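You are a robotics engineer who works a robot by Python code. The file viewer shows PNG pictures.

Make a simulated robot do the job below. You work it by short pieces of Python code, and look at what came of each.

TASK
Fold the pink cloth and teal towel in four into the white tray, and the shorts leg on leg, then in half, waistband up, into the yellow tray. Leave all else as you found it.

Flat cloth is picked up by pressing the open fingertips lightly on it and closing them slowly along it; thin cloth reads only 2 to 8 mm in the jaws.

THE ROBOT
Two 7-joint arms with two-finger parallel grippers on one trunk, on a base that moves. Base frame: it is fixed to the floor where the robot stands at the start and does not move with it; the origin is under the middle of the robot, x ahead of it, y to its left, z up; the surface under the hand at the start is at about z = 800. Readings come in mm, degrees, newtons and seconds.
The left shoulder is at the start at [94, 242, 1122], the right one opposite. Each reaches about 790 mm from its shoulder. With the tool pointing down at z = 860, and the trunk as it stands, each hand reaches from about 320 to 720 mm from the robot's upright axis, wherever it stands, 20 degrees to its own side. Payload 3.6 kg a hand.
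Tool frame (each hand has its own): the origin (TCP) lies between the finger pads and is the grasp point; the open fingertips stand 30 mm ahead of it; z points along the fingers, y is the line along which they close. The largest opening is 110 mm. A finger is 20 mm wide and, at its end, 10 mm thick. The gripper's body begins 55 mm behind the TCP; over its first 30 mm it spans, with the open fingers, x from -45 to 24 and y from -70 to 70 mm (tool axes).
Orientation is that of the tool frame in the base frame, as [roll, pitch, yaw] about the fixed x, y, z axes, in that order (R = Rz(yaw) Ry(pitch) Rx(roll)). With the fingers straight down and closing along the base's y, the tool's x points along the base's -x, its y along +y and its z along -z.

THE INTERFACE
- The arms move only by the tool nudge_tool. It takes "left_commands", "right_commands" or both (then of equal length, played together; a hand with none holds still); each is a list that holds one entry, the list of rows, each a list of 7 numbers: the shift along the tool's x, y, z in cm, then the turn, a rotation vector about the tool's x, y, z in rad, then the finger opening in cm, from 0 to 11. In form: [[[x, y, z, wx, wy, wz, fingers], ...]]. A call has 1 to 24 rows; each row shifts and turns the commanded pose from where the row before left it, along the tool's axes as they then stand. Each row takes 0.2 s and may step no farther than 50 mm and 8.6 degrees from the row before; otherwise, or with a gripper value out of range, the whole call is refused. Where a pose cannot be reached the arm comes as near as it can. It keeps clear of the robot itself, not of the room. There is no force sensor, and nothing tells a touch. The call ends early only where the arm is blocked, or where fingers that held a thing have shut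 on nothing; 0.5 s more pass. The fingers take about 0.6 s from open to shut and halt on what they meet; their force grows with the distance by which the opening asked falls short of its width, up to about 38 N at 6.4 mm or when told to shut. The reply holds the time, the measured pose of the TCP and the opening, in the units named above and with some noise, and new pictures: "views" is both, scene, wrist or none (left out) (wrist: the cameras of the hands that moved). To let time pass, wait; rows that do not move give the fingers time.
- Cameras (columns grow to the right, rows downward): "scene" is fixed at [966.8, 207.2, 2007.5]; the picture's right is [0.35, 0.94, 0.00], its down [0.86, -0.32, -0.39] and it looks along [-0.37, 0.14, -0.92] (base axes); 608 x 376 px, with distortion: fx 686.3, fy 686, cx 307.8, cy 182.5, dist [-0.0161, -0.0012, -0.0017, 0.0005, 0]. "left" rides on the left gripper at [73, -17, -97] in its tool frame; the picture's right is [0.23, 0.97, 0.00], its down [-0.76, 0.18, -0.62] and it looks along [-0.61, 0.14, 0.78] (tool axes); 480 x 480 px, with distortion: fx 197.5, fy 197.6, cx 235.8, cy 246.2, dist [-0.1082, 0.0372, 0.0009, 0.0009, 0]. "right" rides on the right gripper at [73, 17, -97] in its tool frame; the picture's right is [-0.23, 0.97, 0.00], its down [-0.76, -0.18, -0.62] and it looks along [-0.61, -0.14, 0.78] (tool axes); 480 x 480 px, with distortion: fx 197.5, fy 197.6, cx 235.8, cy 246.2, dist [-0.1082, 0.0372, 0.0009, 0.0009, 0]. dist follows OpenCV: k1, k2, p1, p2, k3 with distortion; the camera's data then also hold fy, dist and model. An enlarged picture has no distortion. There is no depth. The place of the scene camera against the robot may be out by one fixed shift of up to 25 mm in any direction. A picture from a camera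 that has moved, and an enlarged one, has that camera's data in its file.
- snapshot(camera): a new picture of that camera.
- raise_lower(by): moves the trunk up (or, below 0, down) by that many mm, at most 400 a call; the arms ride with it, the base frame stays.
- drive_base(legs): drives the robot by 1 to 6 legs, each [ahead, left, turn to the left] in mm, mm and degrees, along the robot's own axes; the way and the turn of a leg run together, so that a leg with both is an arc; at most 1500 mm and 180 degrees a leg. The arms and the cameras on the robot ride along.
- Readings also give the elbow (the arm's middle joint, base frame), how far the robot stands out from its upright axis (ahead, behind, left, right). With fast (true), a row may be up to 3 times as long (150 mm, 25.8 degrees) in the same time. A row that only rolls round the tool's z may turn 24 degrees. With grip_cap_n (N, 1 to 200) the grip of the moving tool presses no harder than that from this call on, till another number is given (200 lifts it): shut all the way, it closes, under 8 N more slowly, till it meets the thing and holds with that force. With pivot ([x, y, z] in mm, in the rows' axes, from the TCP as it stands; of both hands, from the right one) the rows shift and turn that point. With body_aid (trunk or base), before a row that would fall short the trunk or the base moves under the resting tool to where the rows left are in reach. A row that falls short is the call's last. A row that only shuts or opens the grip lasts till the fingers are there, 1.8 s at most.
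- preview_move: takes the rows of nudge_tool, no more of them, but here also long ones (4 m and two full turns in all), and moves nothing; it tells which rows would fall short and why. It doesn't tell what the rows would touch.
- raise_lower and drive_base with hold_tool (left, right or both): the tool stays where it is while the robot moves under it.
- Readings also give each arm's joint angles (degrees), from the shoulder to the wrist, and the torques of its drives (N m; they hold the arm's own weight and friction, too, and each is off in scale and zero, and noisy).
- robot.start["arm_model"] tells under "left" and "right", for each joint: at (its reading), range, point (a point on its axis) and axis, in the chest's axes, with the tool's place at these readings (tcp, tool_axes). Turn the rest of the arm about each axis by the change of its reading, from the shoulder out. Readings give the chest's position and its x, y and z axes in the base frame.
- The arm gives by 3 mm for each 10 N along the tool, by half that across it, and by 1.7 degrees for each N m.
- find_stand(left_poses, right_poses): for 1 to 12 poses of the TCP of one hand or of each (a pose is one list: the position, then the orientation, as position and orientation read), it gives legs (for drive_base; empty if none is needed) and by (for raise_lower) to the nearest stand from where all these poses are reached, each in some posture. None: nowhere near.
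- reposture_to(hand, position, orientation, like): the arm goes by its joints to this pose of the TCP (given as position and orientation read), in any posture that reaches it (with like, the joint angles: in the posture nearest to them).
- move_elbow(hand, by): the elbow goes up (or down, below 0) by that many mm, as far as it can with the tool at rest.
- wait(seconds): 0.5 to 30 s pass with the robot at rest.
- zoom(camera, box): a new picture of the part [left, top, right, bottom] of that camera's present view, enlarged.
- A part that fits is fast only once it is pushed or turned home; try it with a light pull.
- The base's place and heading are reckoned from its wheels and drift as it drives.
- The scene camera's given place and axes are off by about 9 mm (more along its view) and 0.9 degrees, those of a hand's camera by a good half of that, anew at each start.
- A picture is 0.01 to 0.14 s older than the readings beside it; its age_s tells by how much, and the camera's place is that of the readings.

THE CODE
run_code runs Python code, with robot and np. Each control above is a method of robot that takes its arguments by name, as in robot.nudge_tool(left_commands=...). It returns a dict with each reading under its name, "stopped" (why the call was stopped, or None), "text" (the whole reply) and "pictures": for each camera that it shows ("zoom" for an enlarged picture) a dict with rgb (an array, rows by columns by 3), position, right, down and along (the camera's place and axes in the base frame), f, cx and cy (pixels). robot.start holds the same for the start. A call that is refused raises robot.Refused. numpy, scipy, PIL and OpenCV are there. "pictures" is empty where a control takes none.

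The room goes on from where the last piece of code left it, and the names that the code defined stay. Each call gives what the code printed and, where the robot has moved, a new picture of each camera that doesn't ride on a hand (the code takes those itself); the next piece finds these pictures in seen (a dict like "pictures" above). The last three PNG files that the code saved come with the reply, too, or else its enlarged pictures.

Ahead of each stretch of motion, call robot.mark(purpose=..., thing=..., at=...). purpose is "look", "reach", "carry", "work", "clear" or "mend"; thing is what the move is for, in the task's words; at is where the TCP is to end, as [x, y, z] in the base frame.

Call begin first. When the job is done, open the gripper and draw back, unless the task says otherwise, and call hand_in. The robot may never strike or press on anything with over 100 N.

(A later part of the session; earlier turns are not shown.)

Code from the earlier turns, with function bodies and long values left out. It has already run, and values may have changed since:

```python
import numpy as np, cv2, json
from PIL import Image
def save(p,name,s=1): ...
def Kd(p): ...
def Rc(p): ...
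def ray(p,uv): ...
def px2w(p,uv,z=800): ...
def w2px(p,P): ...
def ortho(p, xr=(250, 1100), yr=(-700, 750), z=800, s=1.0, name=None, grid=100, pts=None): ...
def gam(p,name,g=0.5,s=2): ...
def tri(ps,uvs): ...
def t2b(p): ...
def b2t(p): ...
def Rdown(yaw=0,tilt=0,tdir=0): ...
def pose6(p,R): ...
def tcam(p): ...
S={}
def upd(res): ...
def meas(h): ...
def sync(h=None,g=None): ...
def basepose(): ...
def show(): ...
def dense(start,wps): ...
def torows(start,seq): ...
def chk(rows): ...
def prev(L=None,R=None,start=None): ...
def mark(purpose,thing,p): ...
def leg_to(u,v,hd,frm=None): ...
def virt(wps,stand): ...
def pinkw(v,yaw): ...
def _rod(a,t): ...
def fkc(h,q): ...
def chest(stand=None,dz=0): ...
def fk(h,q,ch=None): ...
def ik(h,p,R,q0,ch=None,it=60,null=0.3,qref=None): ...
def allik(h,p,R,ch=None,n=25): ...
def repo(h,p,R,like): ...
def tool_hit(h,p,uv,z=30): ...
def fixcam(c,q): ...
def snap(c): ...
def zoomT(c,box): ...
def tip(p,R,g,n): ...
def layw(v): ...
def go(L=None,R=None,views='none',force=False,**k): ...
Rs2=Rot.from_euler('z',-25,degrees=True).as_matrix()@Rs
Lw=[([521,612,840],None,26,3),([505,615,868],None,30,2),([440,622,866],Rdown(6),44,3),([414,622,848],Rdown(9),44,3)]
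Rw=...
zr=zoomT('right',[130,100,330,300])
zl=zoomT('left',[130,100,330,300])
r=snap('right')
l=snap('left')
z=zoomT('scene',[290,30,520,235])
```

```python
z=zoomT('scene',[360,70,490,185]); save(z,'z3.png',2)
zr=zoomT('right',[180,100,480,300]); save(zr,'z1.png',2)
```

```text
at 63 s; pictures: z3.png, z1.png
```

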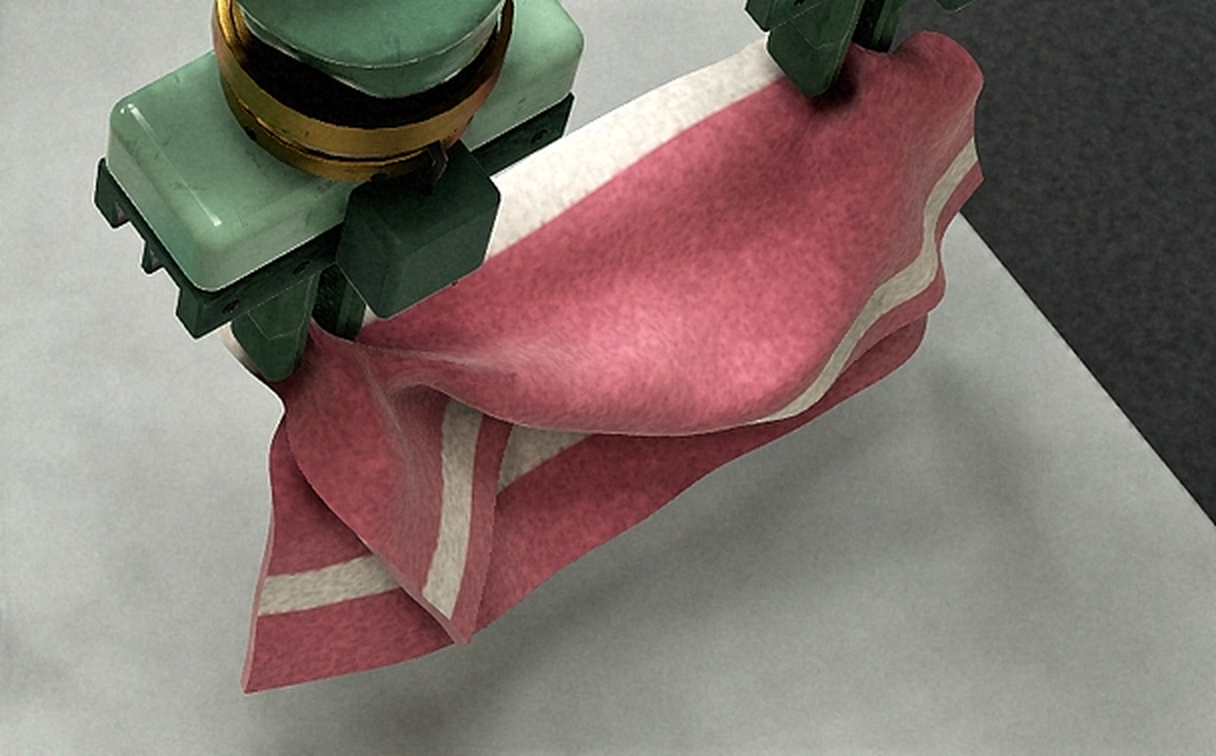

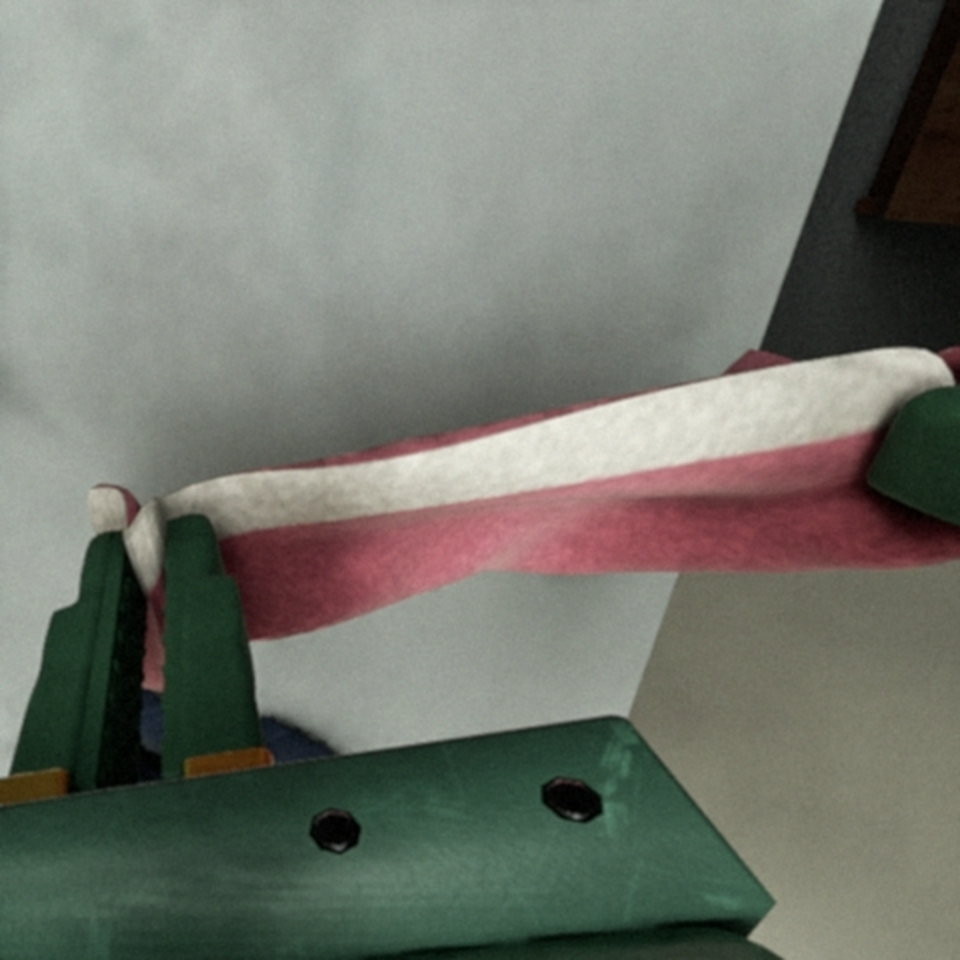

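```python
Rb=Rdown(0,40,180)
def shk(v): return [([500,v,1010],Rb,0,6),([500,v,1060],None,0,1),([520,v,990],None,0,1),([480,v,1060],None,0,1),([510,v,990],None,0,1)]
prev(shk(607),shk(433))
```

```text
left (10, np.float64(80.6), np.float64(6.7))
right (10, np.float64(80.6), np.float64(6.7))
left hand would fall short: row 4, 5, 6, 7, 8, 9, 10 (row 4: joint 5 at its end (1 is at the shoulder); short by 7.0 mm and 4.0 degrees; the last pose is in reach with the trunk moved by -100.0 mm; with body_aid the robot looks for a place from which the rows are in reach)
right hand would fall short: row 5, 6, 7, 8, 9, 10 (row 5: joint 7 at its end (1 is at the shoulder); short by 3.0 mm and 3.0 degrees; another posture of the arm reaches the last pose; with body_aid the robot looks for a place from which the rows are in reach)
at 63 s; pictures: scene
```

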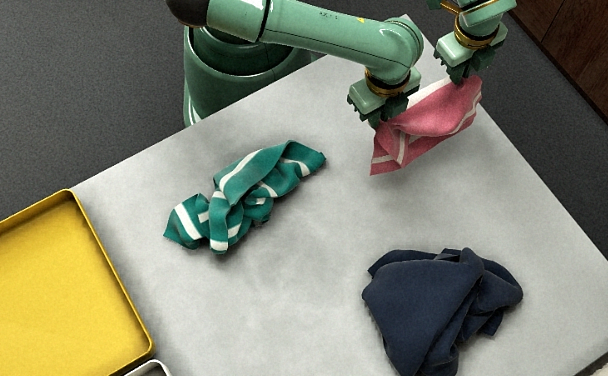

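```python
def shk(v,u,t,z=985): return [([u,v,z],Rdown(0,t,180),0,6),([u+35,v,z+45],None,0,1),([u-35,v,z-10],None,0,1),([u+35,v,z+45],None,0,1),([u-10,v,z-10],None,0,1)]
for u,t in((500,20),(450,25),(450,30),(420,35),(500,25)):
    print(u,t); prev(shk(607,u,t),shk(433,u,t))
```

```text
500 20
left (10, np.float64(89.0), np.float64(3.3))
right (10, np.float64(89.0), np.float64(3.3))
left hand would fall short: row 7, 9 (row 7: joint 5 at its end (1 is at the shoulder); short by 18.0 mm and 0.0 degrees; another posture of the arm reaches the last pose; with body_aid the robot looks for a place from which the rows are in reach)
450 25
left (10, np.float64(89.0), np.float64(4.2))
right (10, np.float64(89.0), np.float64(4.2))
left hand would fall short: row 7, 8, 9, 10 (row 7: joint 5 at its end (1 is at the shoulder); short by 47.0 mm and 1.0 degrees; another posture of the arm reaches the last pose; with body_aid the robot looks for a place from which the rows are in reach)
450 30
left (10, np.float64(89.0), np.float64(5.0))
right (10, np.float64(89.0), np.float64(5.0))
left hand would fall short: row 6, 7, 8, 9, 10 (row 6: joint 5 at its end (1 is at the shoulder); short by 1.0 mm and 4.0 degrees; another posture of the arm reaches the last pose; with body_aid the robot looks for a place from which the rows are in reach)
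420 35
left (10, np.float64(89.0), np.float64(5.8))
right (10, np.float64(89.0), np.float64(5.8))
left hand would fall short: row 6, 7, 8, 9, 10 (row 6: joint 5 at its end (1 is at the shoulder); short by 3.0 mm and 8.0 degrees; another posture of the arm reaches the last pose; with body_aid the robot looks for a place from which the rows are in reach)
500 25
left (10, np.float64(89.0), np.float64(4.2))
right (10, np.float64(89.0), np.float64(4.2))
left hand would fall short: row 7, 8, 9, 10 (row 7: joint 5 at its end (1 is at the shoulder); short by 55.0 mm and 1.0 degrees; another posture of the arm reaches the last pose; with body_aid the robot looks for a place from which the rows are in reach)
right hand would fall short: row 7, 9 (row 7: joint 7 at its end (1 is at the shoulder); short by 19.0 mm and 0.0 degrees; another posture of the arm reaches the last pose; with body_aid the robot looks for a place from which the rows are in reach)
at 63 s; pictures: scene
```

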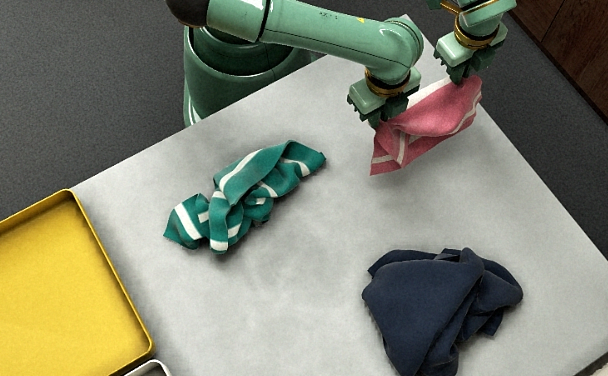

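```python
def shk(v,u=500,t=20,z=985): return [([u,v,z],Rdown(0,t,180),0,4),([u+45,v,z+5],None,0,1),([u-45,v,z+5],None,0,1),([u+45,v,z+5],None,0,1),([u-45,v,z+5],None,0,1),([u+40,v,z],None,0,1)]
mark('mend','pink cloth',[540,520,985])
go(L=shk(607),R=shk(433),fast=True); show()
z=zoomT('scene',[340,50,490,185]); save(z,'z3.png',2)
```

```text
left p [540.2 606.5 984.9] cmd [540. 607. 985.] dR 0.2 w 6.5 q [108.2, 24.1, -92.8, 71.6, 159.1, -132.8, 98.0] elb [ 385.  796. 1153.]
right p [540.3 432.3 985.7] cmd [540. 433. 985.] dR 0.2 w 8.0 q [121.5, -0.1, -120.9, 56.5, -77.2, 110.7, -169.5] elb [ 394.  238. 1212.]
t 66.5 base [  1.2 449.2   0.6] chest [  75.  451. 1126.] stopped None
at 67 s; pictures: scene, z3.png
```

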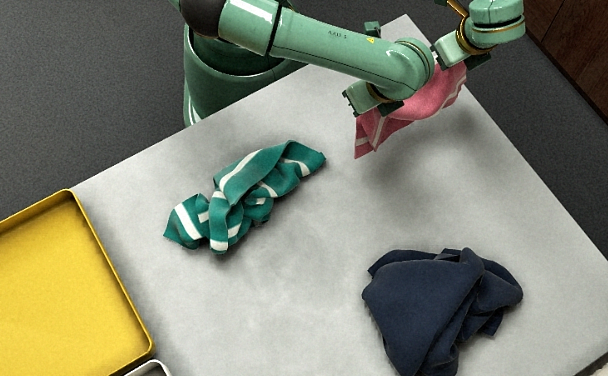

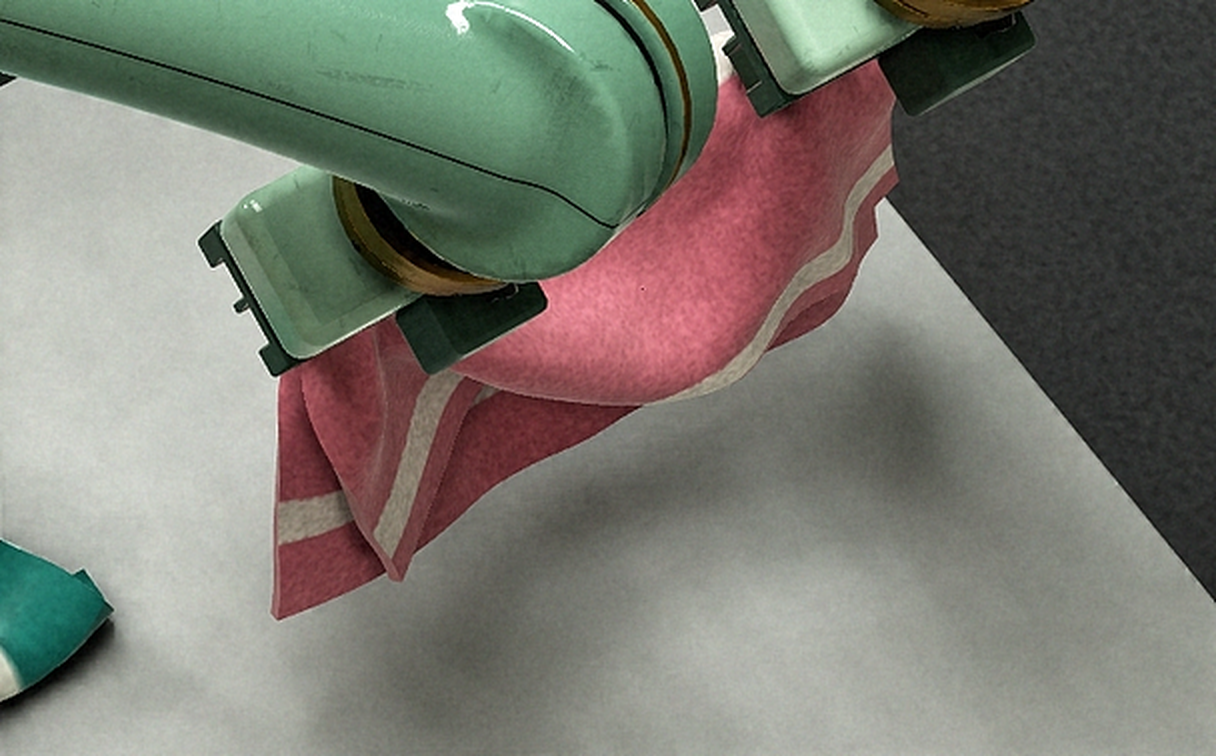

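```python
zr=zoomT('right',[140,60,480,320]); save(zr,'z1.png',2)
zl=zoomT('left',[0,60,340,320]); save(zl,'z2.png',2)
z=zoomT('scene',[350,105,430,165]); save(z,'z3.png',2)
```

```text
at 69 s; pictures: z1.png, z2.png, z3.png
```

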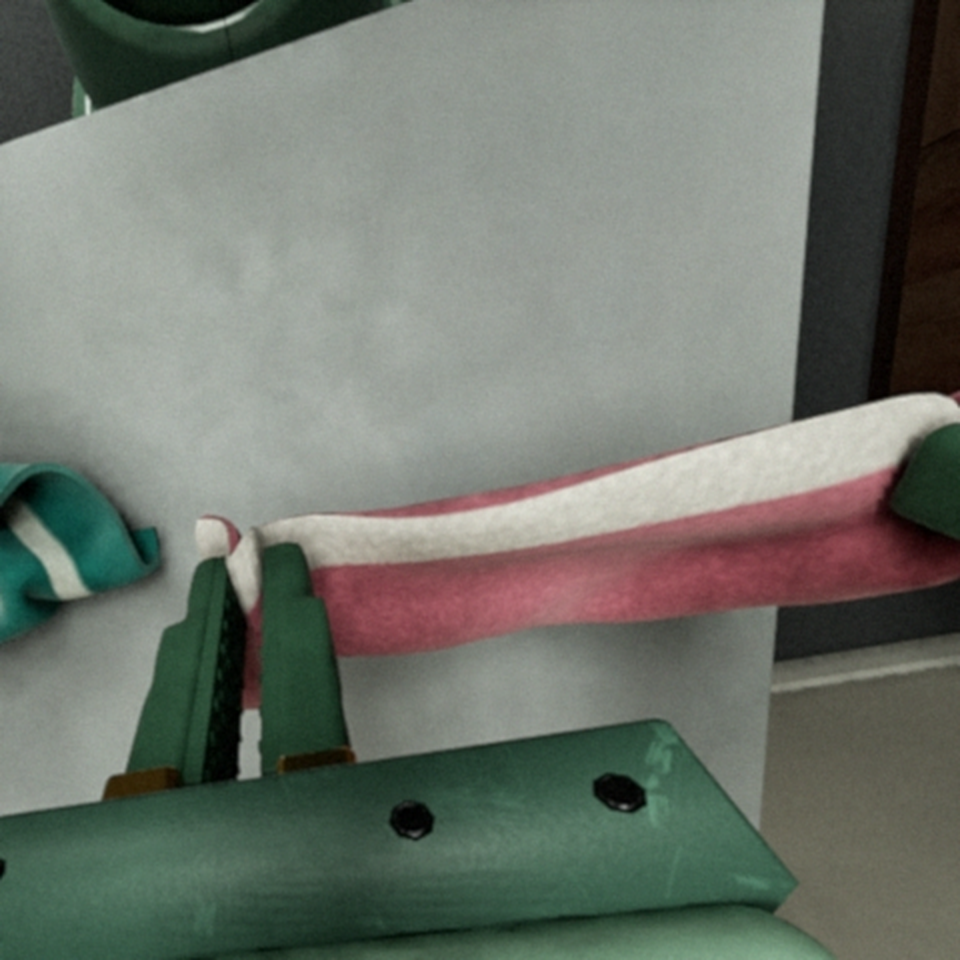

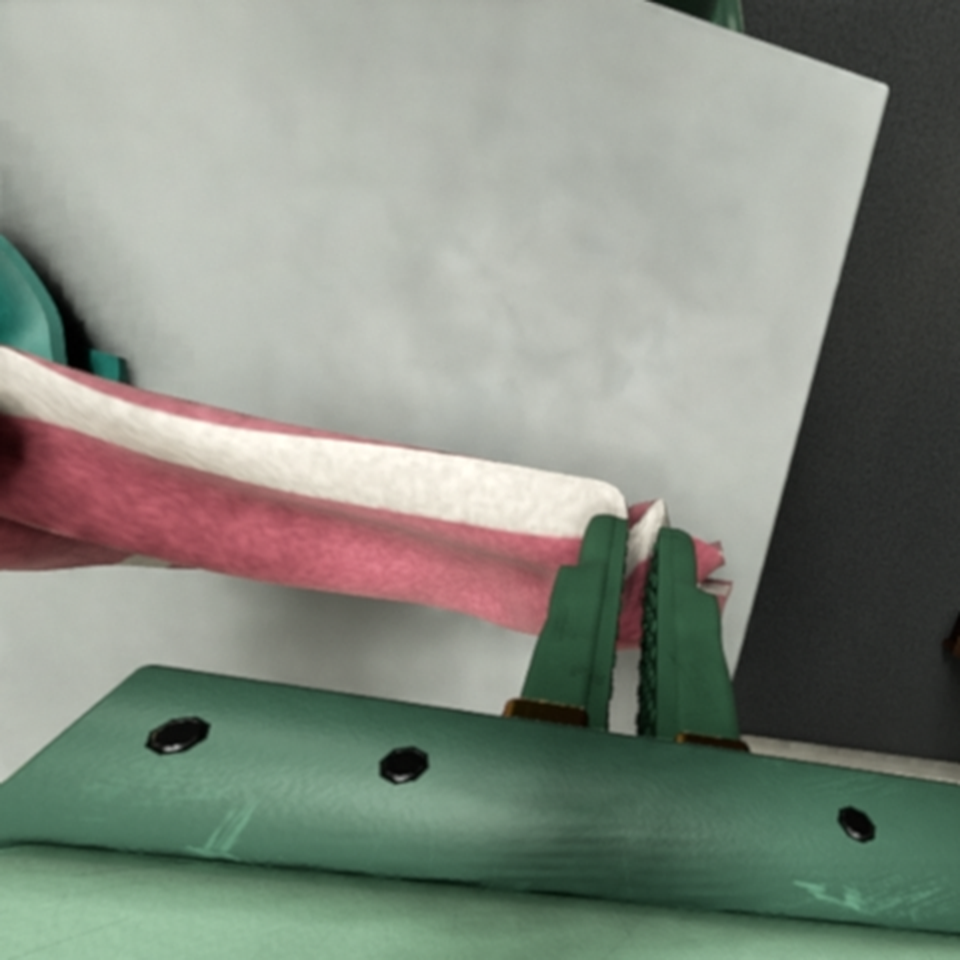

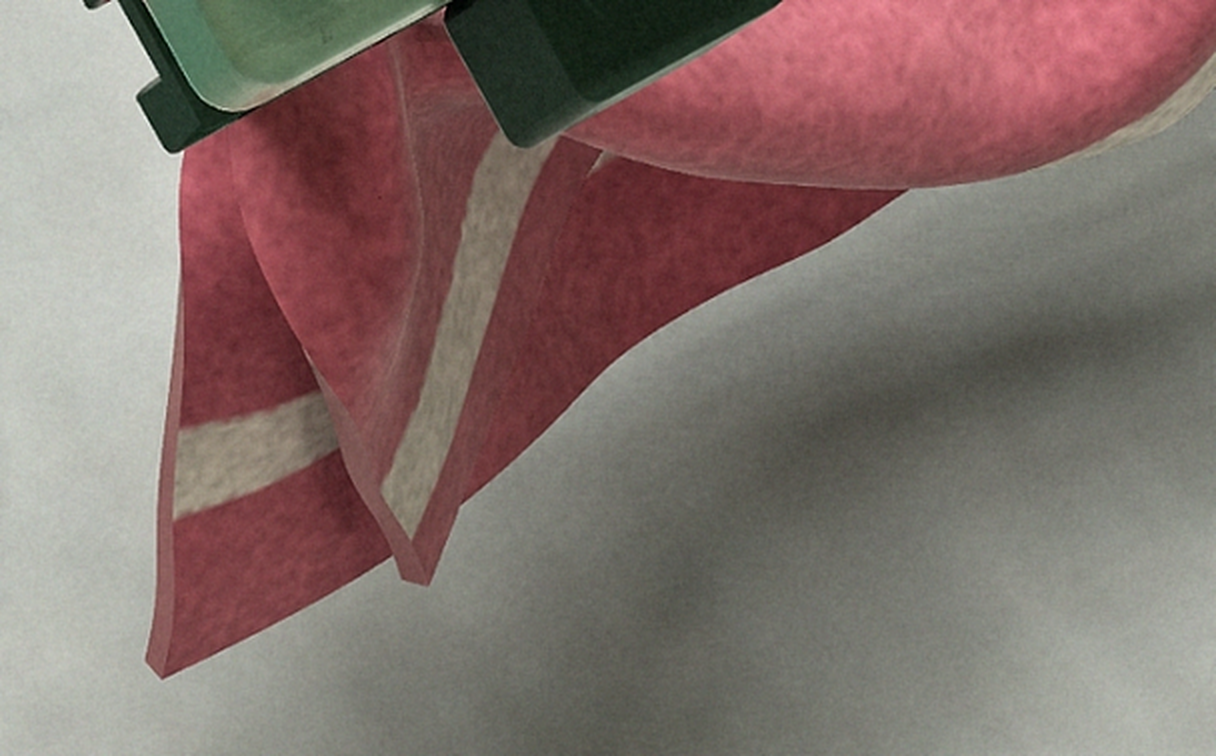

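```python
def shk(v,u=560): return [([u,v,1020],Rdown(0,0,180),0,3),([u,v,1110],None,0,1),([u,v,985],None,0,1),([u,v,1110],None,0,1),([u,v,985],None,0,1)]
mark('mend','pink cloth',[560,520,985])
go(L=shk(609),R=shk(432),fast=True); show()
z=zoomT('scene',[350,60,490,185]); save(z,'z3.png',2)
```

```text
left p [569.  608.8 982.5] cmd [560. 609. 985.] dR 0.4 w 6.5 q [105.1, 30.3, -84.2, 86.5, 133.0, -120.4, 97.4] elb [ 375.  828. 1139.]
right p [568.2 432.5 982.6] cmd [560. 432. 985.] dR 0.6 w 8.0 q [127.0, 5.3, -119.2, 73.3, -83.4, 88.6, -148.6] elb [ 387.  209. 1240.]
t 71.2 base [ -2.6 448.7   0.5] chest [  85.  452. 1125.] stopped None
at 71 s; pictures: scene, z3.png
```

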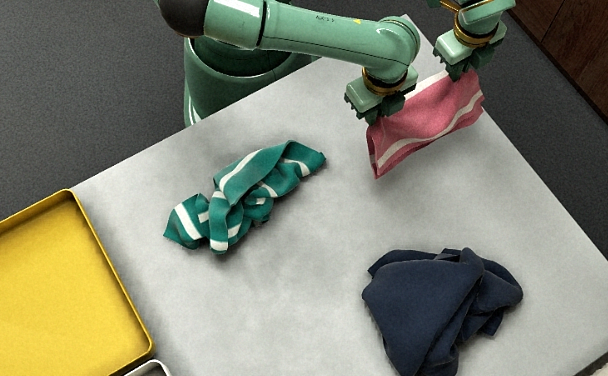

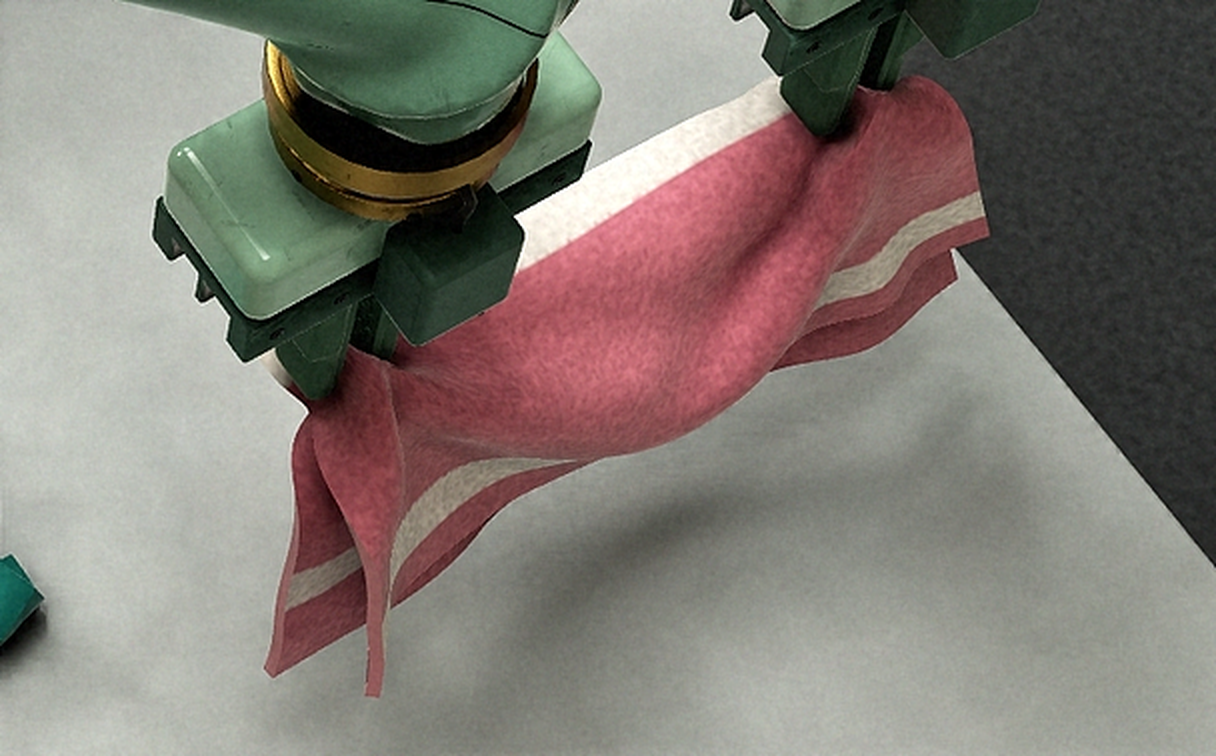

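```python
res=robot.snapshot(camera='scene'); print(res['text']); upd(res); show()
z=zoomT('scene',[350,60,490,185]); save(z,'z3.png',2)
```

```text
taken
left p [569.  608.8 982.5] cmd [560. 609. 985.] dR 0.4 w 6.5 q [105.1, 30.3, -84.2, 86.5, 133.0, -120.4, 97.4] elb [ 375.  828. 1139.]
right p [568.2 432.5 982.6] cmd [560. 432. 985.] dR 0.6 w 8.0 q [127.0, 5.3, -119.2, 73.3, -83.4, 88.6, -148.6] elb [ 387.  209. 1240.]
t 71.2 base [ -2.6 448.7   0.5] chest [  85.  452. 1125.] stopped None
at 74 s; pictures: z3.png
```

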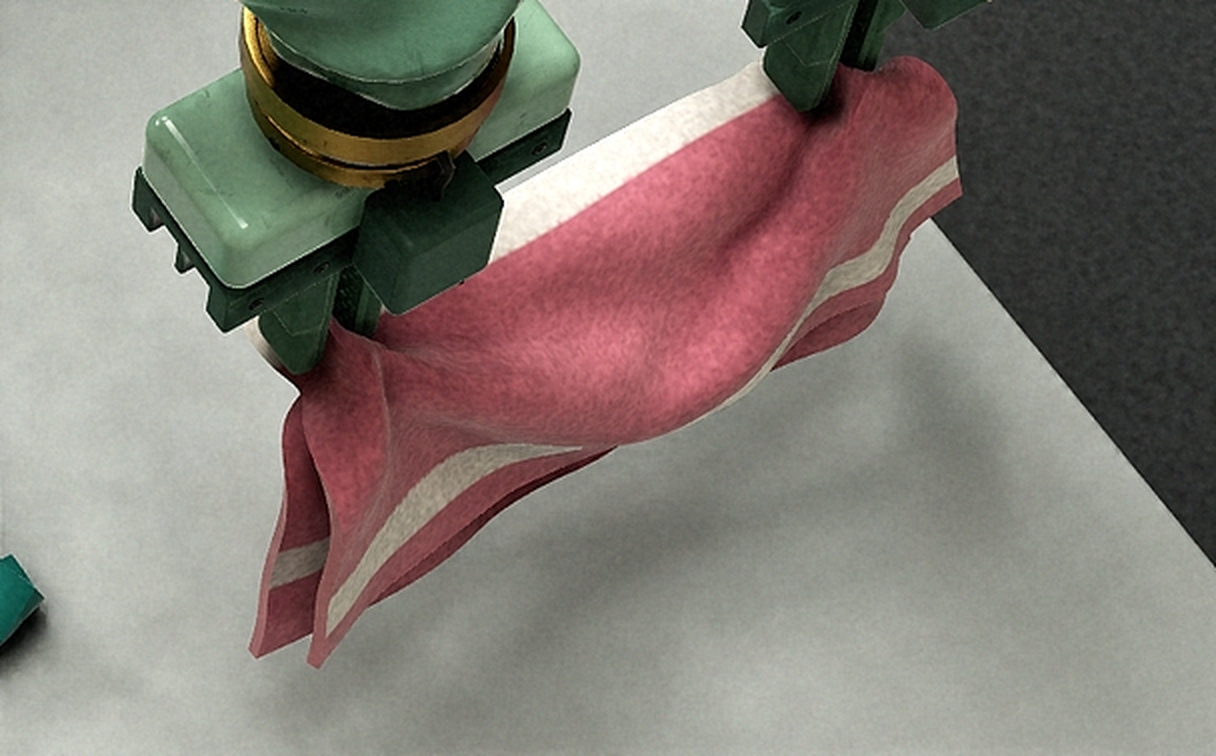

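```python
def lw(v): return [([540,v,955],None,0,2),([485,v,885],None,0,4),([432,v,840],None,0,4)]
mark('mend','pink cloth',[432,520,840])
go(L=lw(609),R=lw(432)); show()
z=zoomT('scene',[300,40,490,185]); ortho(z,xr=(370,620),yr=(320,700),z=805,s=3,grid=50,name='o_s.png')
save(z,'z3.png',2)
```

```text
left p [433.  609.  840.5] cmd [432. 609. 840.] dR 0.6 w 6.5 q [85.9, 41.3, -88.9, 117.4, 107.9, -105.9, 109.6] elb [ 334.  880. 1053.]
right p [431.7 432.1 841.5] cmd [432. 432. 840.] dR 0.2 w 8.0 q [117.9, 7.9, -124.7, 104.9, -98.8, 64.8, -107.7] elb [ 401.  193. 1192.]
t 77.0 base [ -3.1 448.6   0.5] chest [  74.  451. 1126.] stopped None
at 77 s; pictures: scene, o_s.png, z3.png
```

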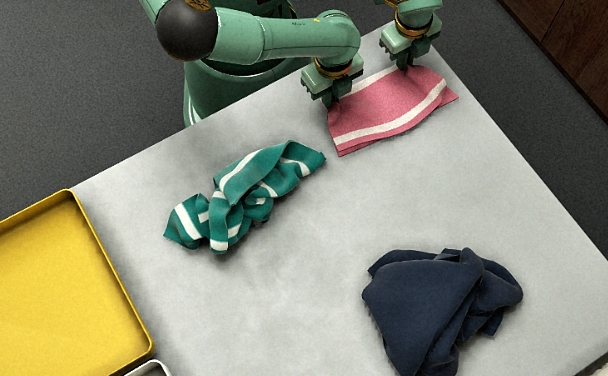

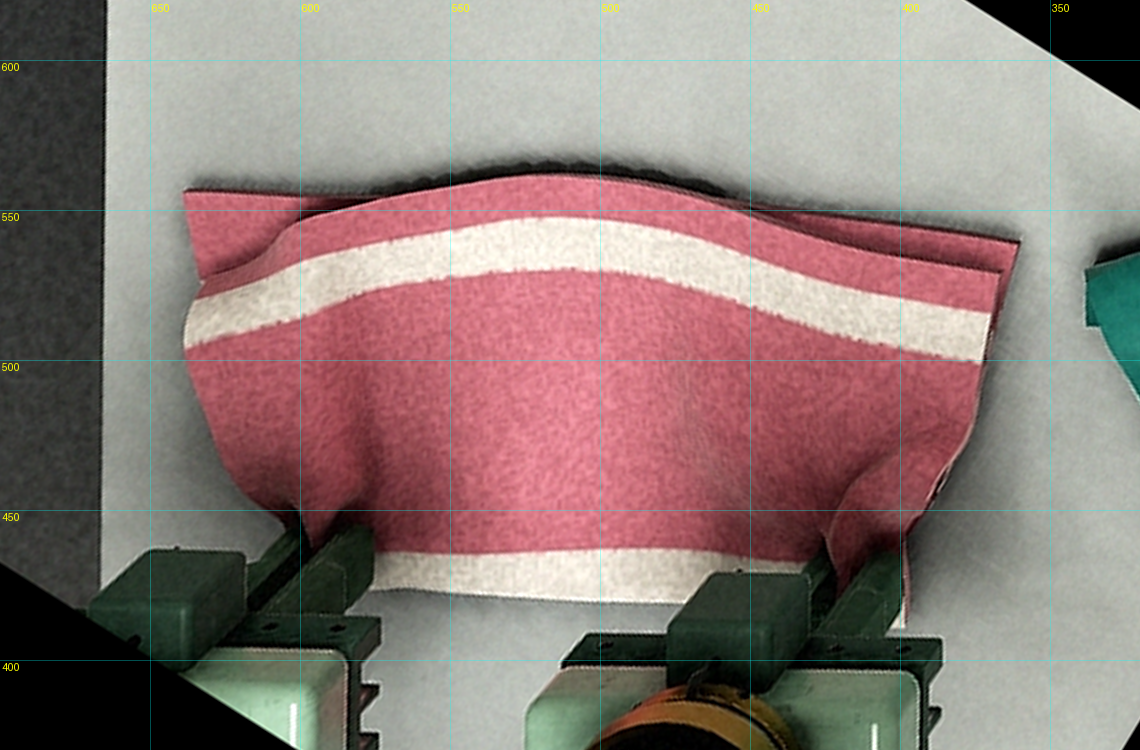

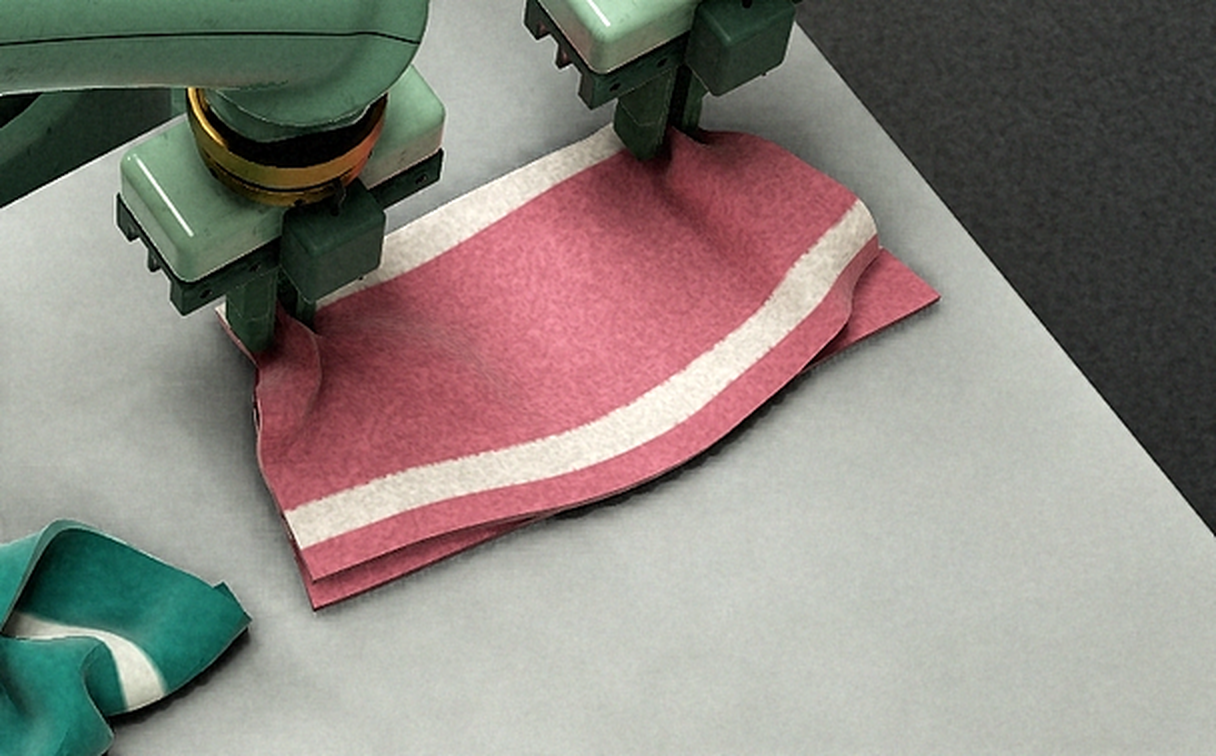

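```python
mark('clear','pink cloth',[432,520,880])
go(L=[([432,609,834.5],None,0,2),([432,612,834.5],None,13,1),([432,631,834.5],None,50,6),([432,635,875],None,50,2)],
   R=[([432,432,836],None,0,2),([432,429,836],None,13,1),([432,410,836],None,50,6),([432,408,875],None,50,2)]); show()
z=zoomT('scene',[300,40,490,185]); ortho(z,xr=(370,620),yr=(320,700),z=805,s=3,grid=50,name='o_s.png')
save(z,'z3.png',2)
l=snap('left'); save(l,'left.png',1.5)
```

```text
left p [432.  635.3 874.2] cmd [432. 635. 875.] dR 0.7 w 50.2 q [90.4, 46.8, -87.7, 120.9, 113.7, -107.8, 108.1] elb [ 320.  903. 1076.]
right p [431.9 408.2 875.7] cmd [432. 408. 875.] dR 0.2 w 49.8 q [122.9, 13.1, -123.8, 109.7, -96.4, 67.2, -110.8] elb [ 391.  165. 1218.]
t 79.6 base [ -0.5 454.6   0.6] chest [  75.  451. 1126.] stopped None
at 80 s; pictures: scene, o_s.png, z3.png, left.png
```

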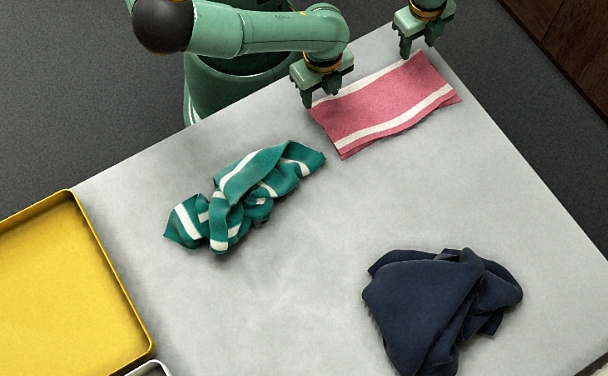

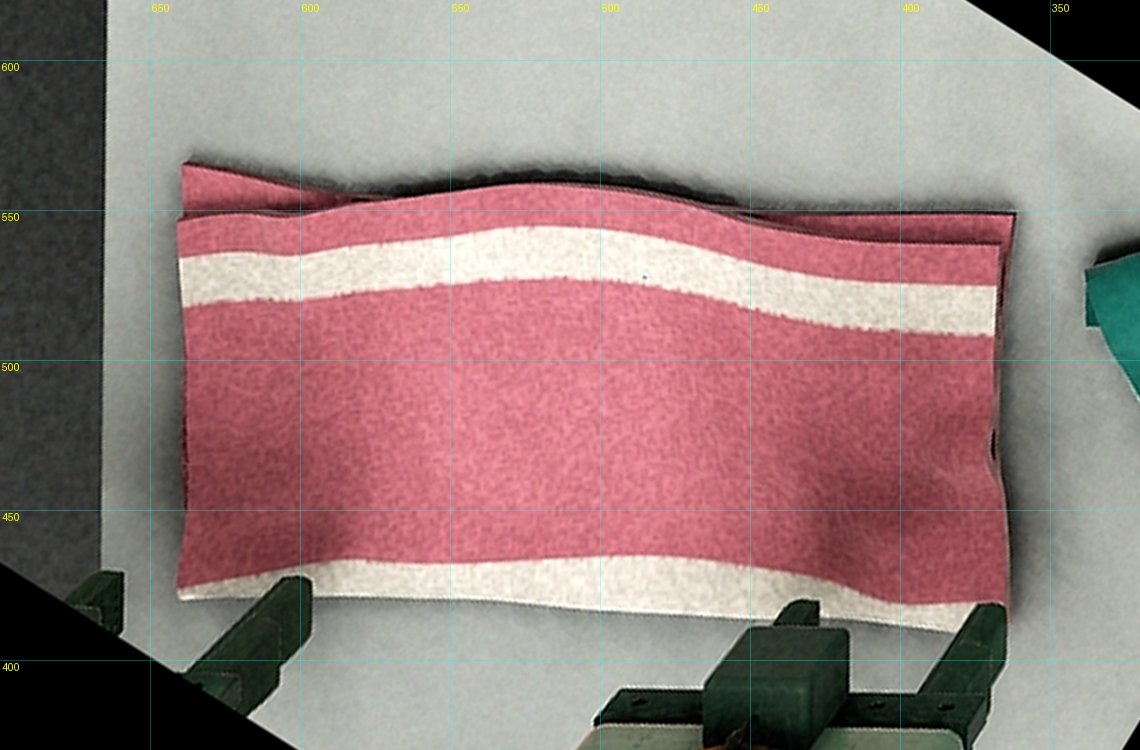

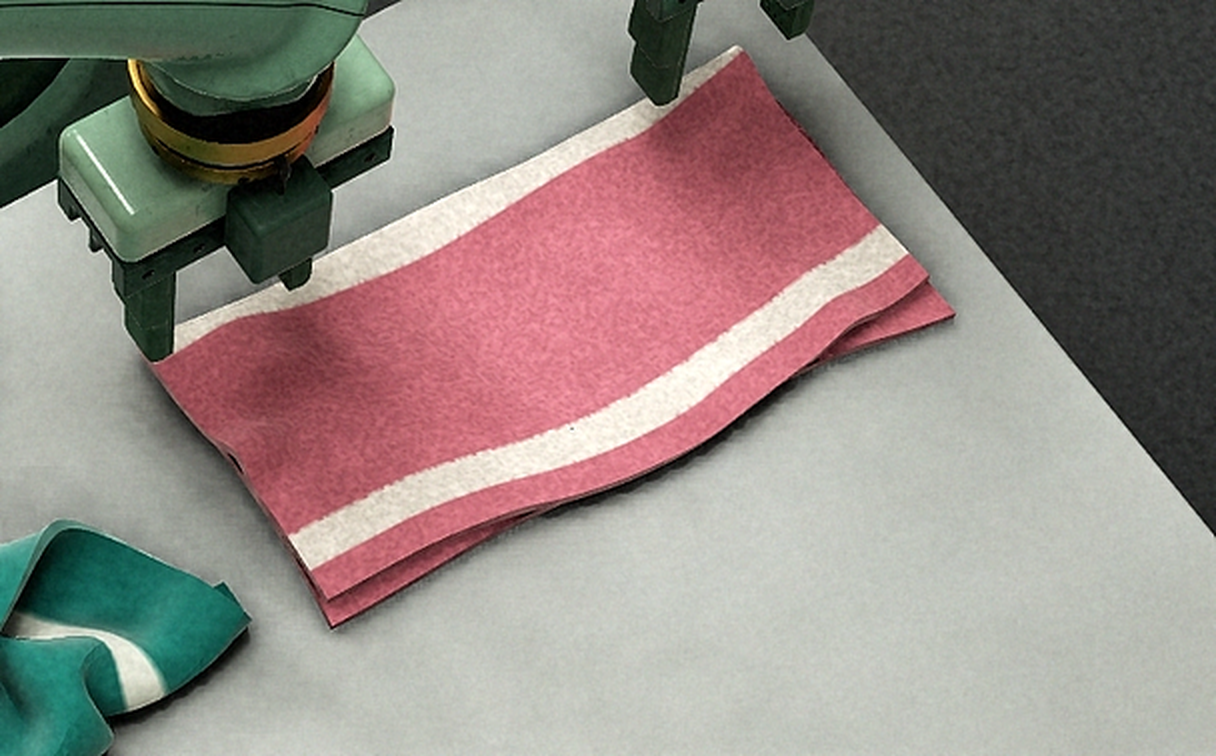

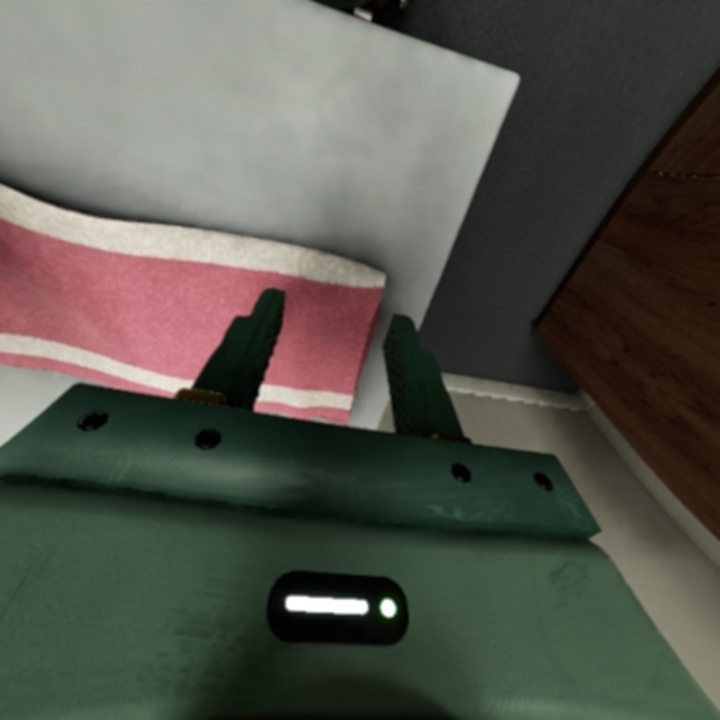

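```python
z=zoomT('scene',[150,0,350,140]); save(z,'z3.png',2)
ims=[ortho(z,xr=(-250,350),yr=(150,750),z=zz,s=0.8,name='t%d.png'%zz,grid=100,pts=[[0,435]]) for zz in(500,650,800)]
Image.fromarray(np.hstack([np.array(Image.open('t%d.png'%zz)) for zz in(500,650,800)])).save('o_s.png')
save(z,'z3.png',2)
print(S['stands out'])
```

```text
[490.0, 280.0, 510.0, 350.0]
at 80 s; pictures: t800.png, o_s.png, z3.png
```

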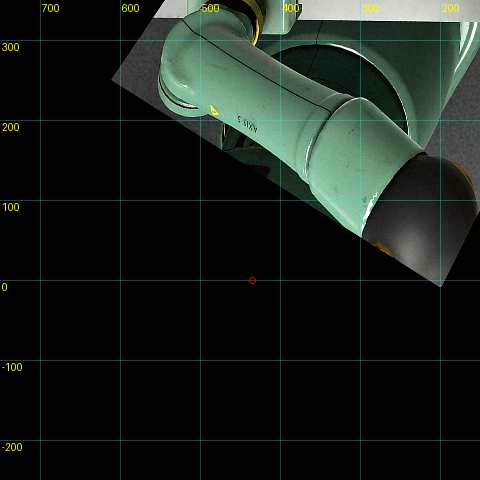

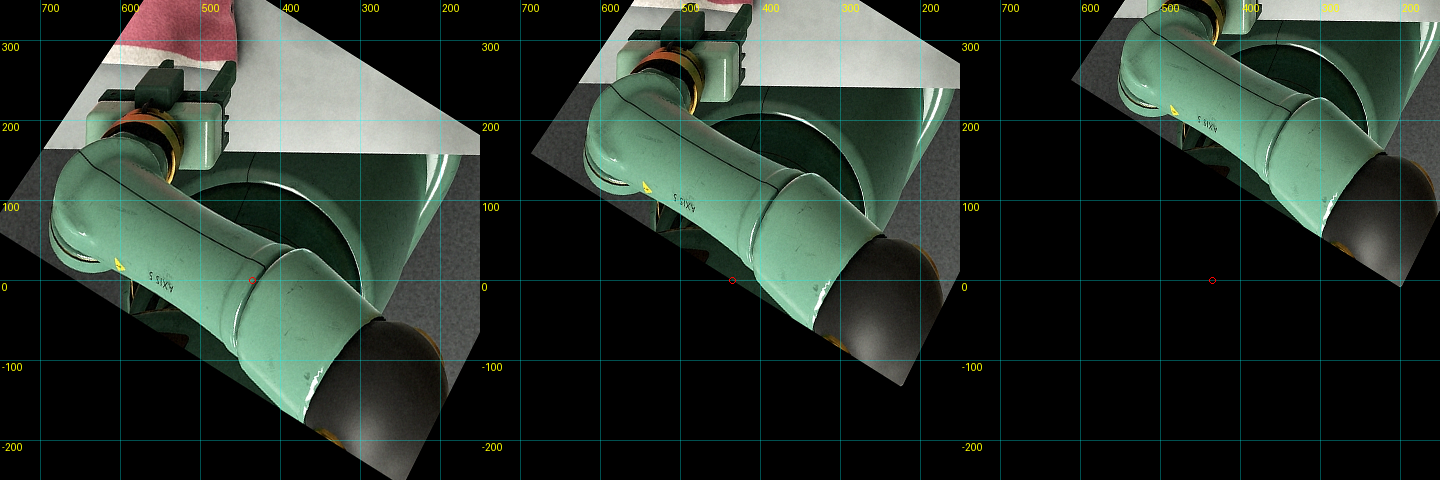

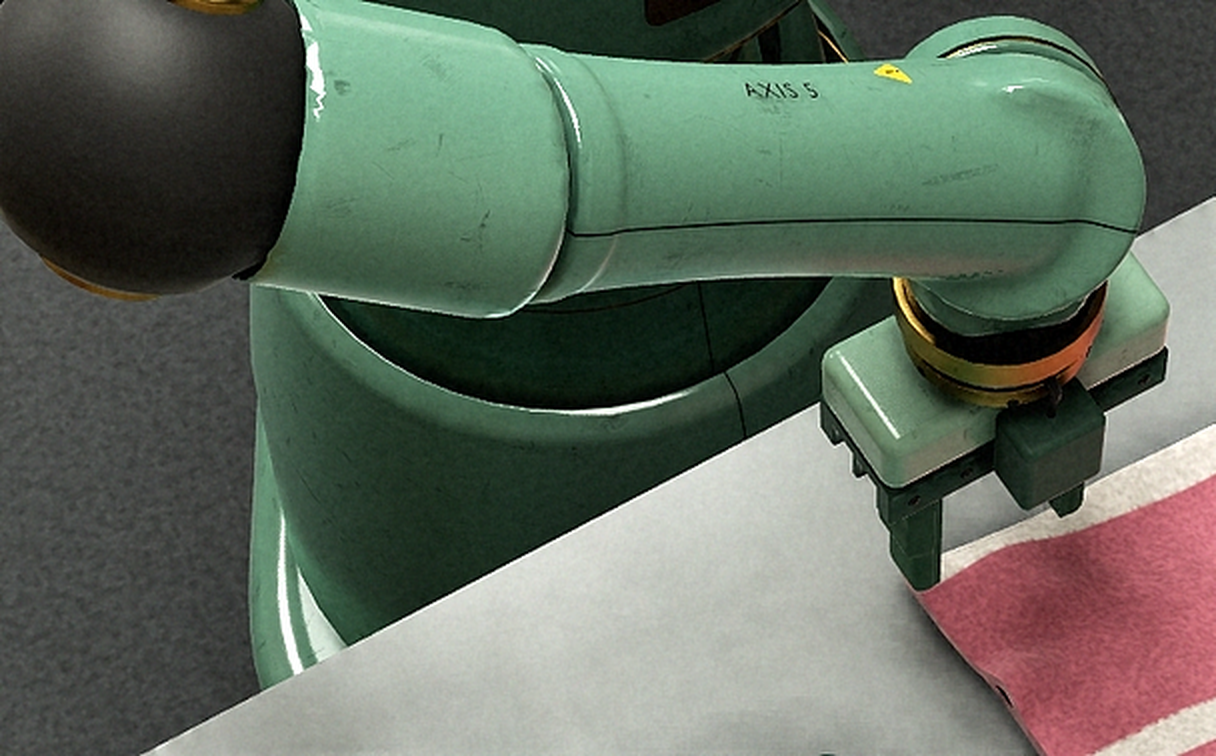

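```python
mark('reach','pink cloth',[490,518,865])
go(L=[([440,690,940],None,50,3),([450,740,1000],Rdown(-20),60,4)],R=[([465,465,885],None,56,3),([490,518,865],Rdown(-2),60,4)]); show()
r=snap('right'); save(r,'right.png',1.5)
ortho(r,xr=(370,620),yr=(320,700),z=807,s=3,grid=50,name='o_r.png',pts=[meas('right')[0]])
```

```text
left p [ 448.2  739.8 1000.2] cmd [ 450.  740. 1000.] dR 0.5 w 60.0 q [105.2, 61.8, -80.7, 116.9, 139.9, -124.1, 78.8] elb [ 262.  956. 1137.]
right p [490.1 517.5 865.4] cmd [490. 518. 865.] dR 0.2 w 59.7 q [114.8, -6.0, -120.1, 77.7, -89.5, 74.6, -123.5] elb [ 398.  270. 1176.]
t 82.3 base [-4.000e-01  4.545e+02  6.000e-01] chest [  75.  451. 1126.] stopped None
at 82 s; pictures: scene, right.png, o_r.png
```

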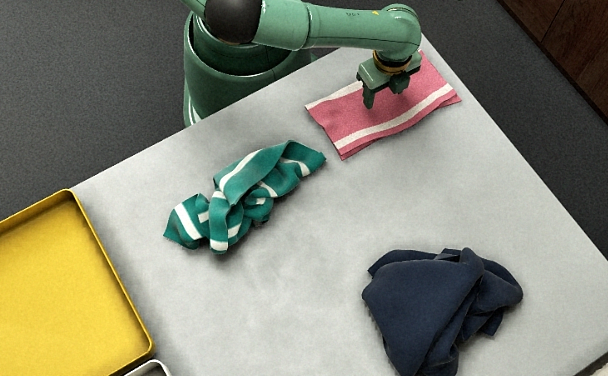

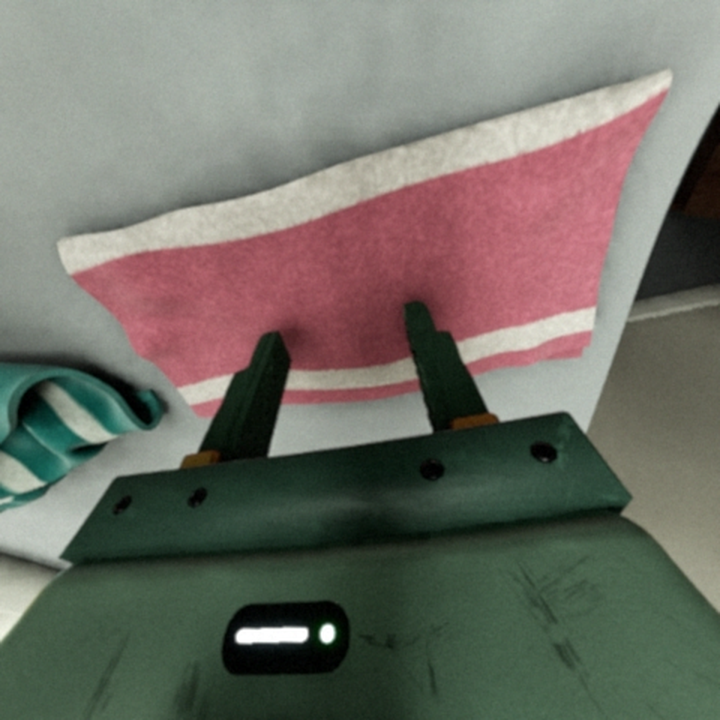

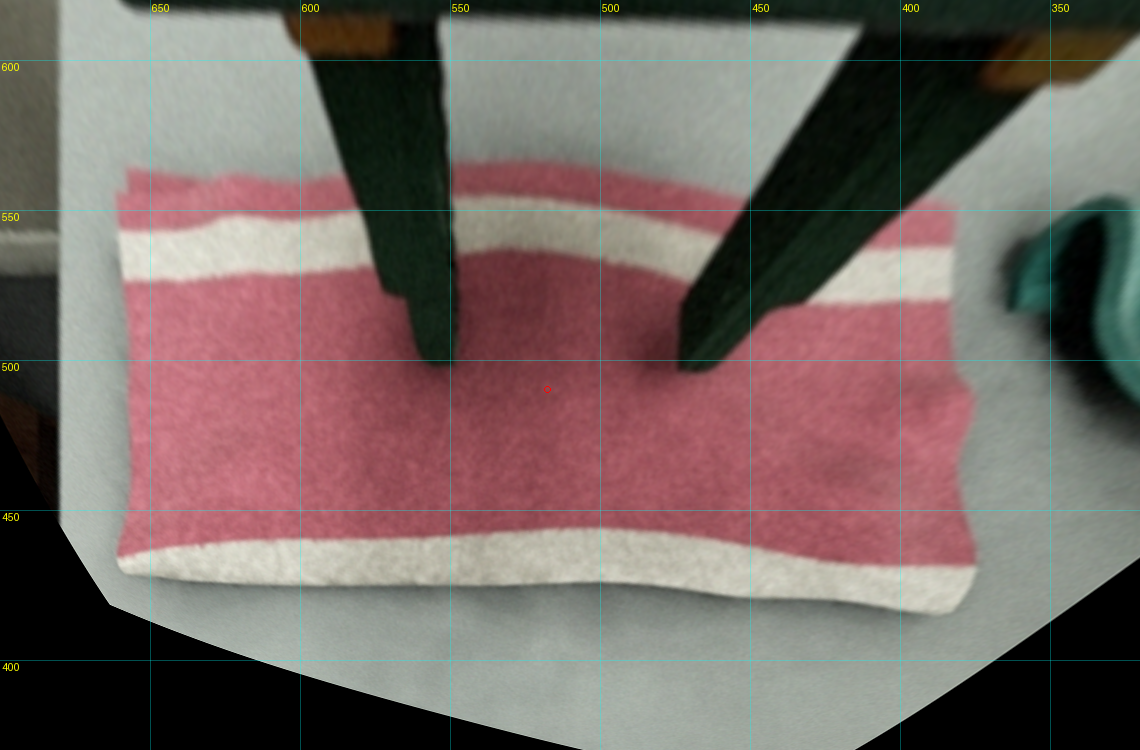

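```python
mark('reach','pink cloth',[493,519.5,836])
go(R=[([493,519.5,845],None,60,2),([493,519.5,834.5],None,60,2),([493,519.5,835],None,0,9)]); show()
r=snap('right'); save(r,'right.png',1.5)
ortho(r,xr=(370,620),yr=(320,700),z=807,s=3,grid=50,name='o_r.png',pts=[meas('right')[0]])
zr=zoomT('right',[140,100,320,280]); save(zr,'z1.png',1.5)
```

```text
left p [ 447.8  739.8 1000.4] cmd [ 450.  740. 1000.] dR 0.5 w 60.0 q [105.2, 61.8, -80.7, 116.9, 139.9, -124.1, 78.8] elb [ 261.  956. 1137.]
right p [492.9 519.4 837.9] cmd [493.  519.5 835. ] dR 0.1 w 8.7 q [111.1, -7.3, -121.6, 74.9, -90.8, 72.5, -123.1] elb [ 400.  277. 1156.]
t 87.0 base [-4.000e-01  4.545e+02  6.000e-01] chest [  74.  451. 1126.] stopped None
at 87 s; pictures: scene, right.png, o_r.png, z1.png
```

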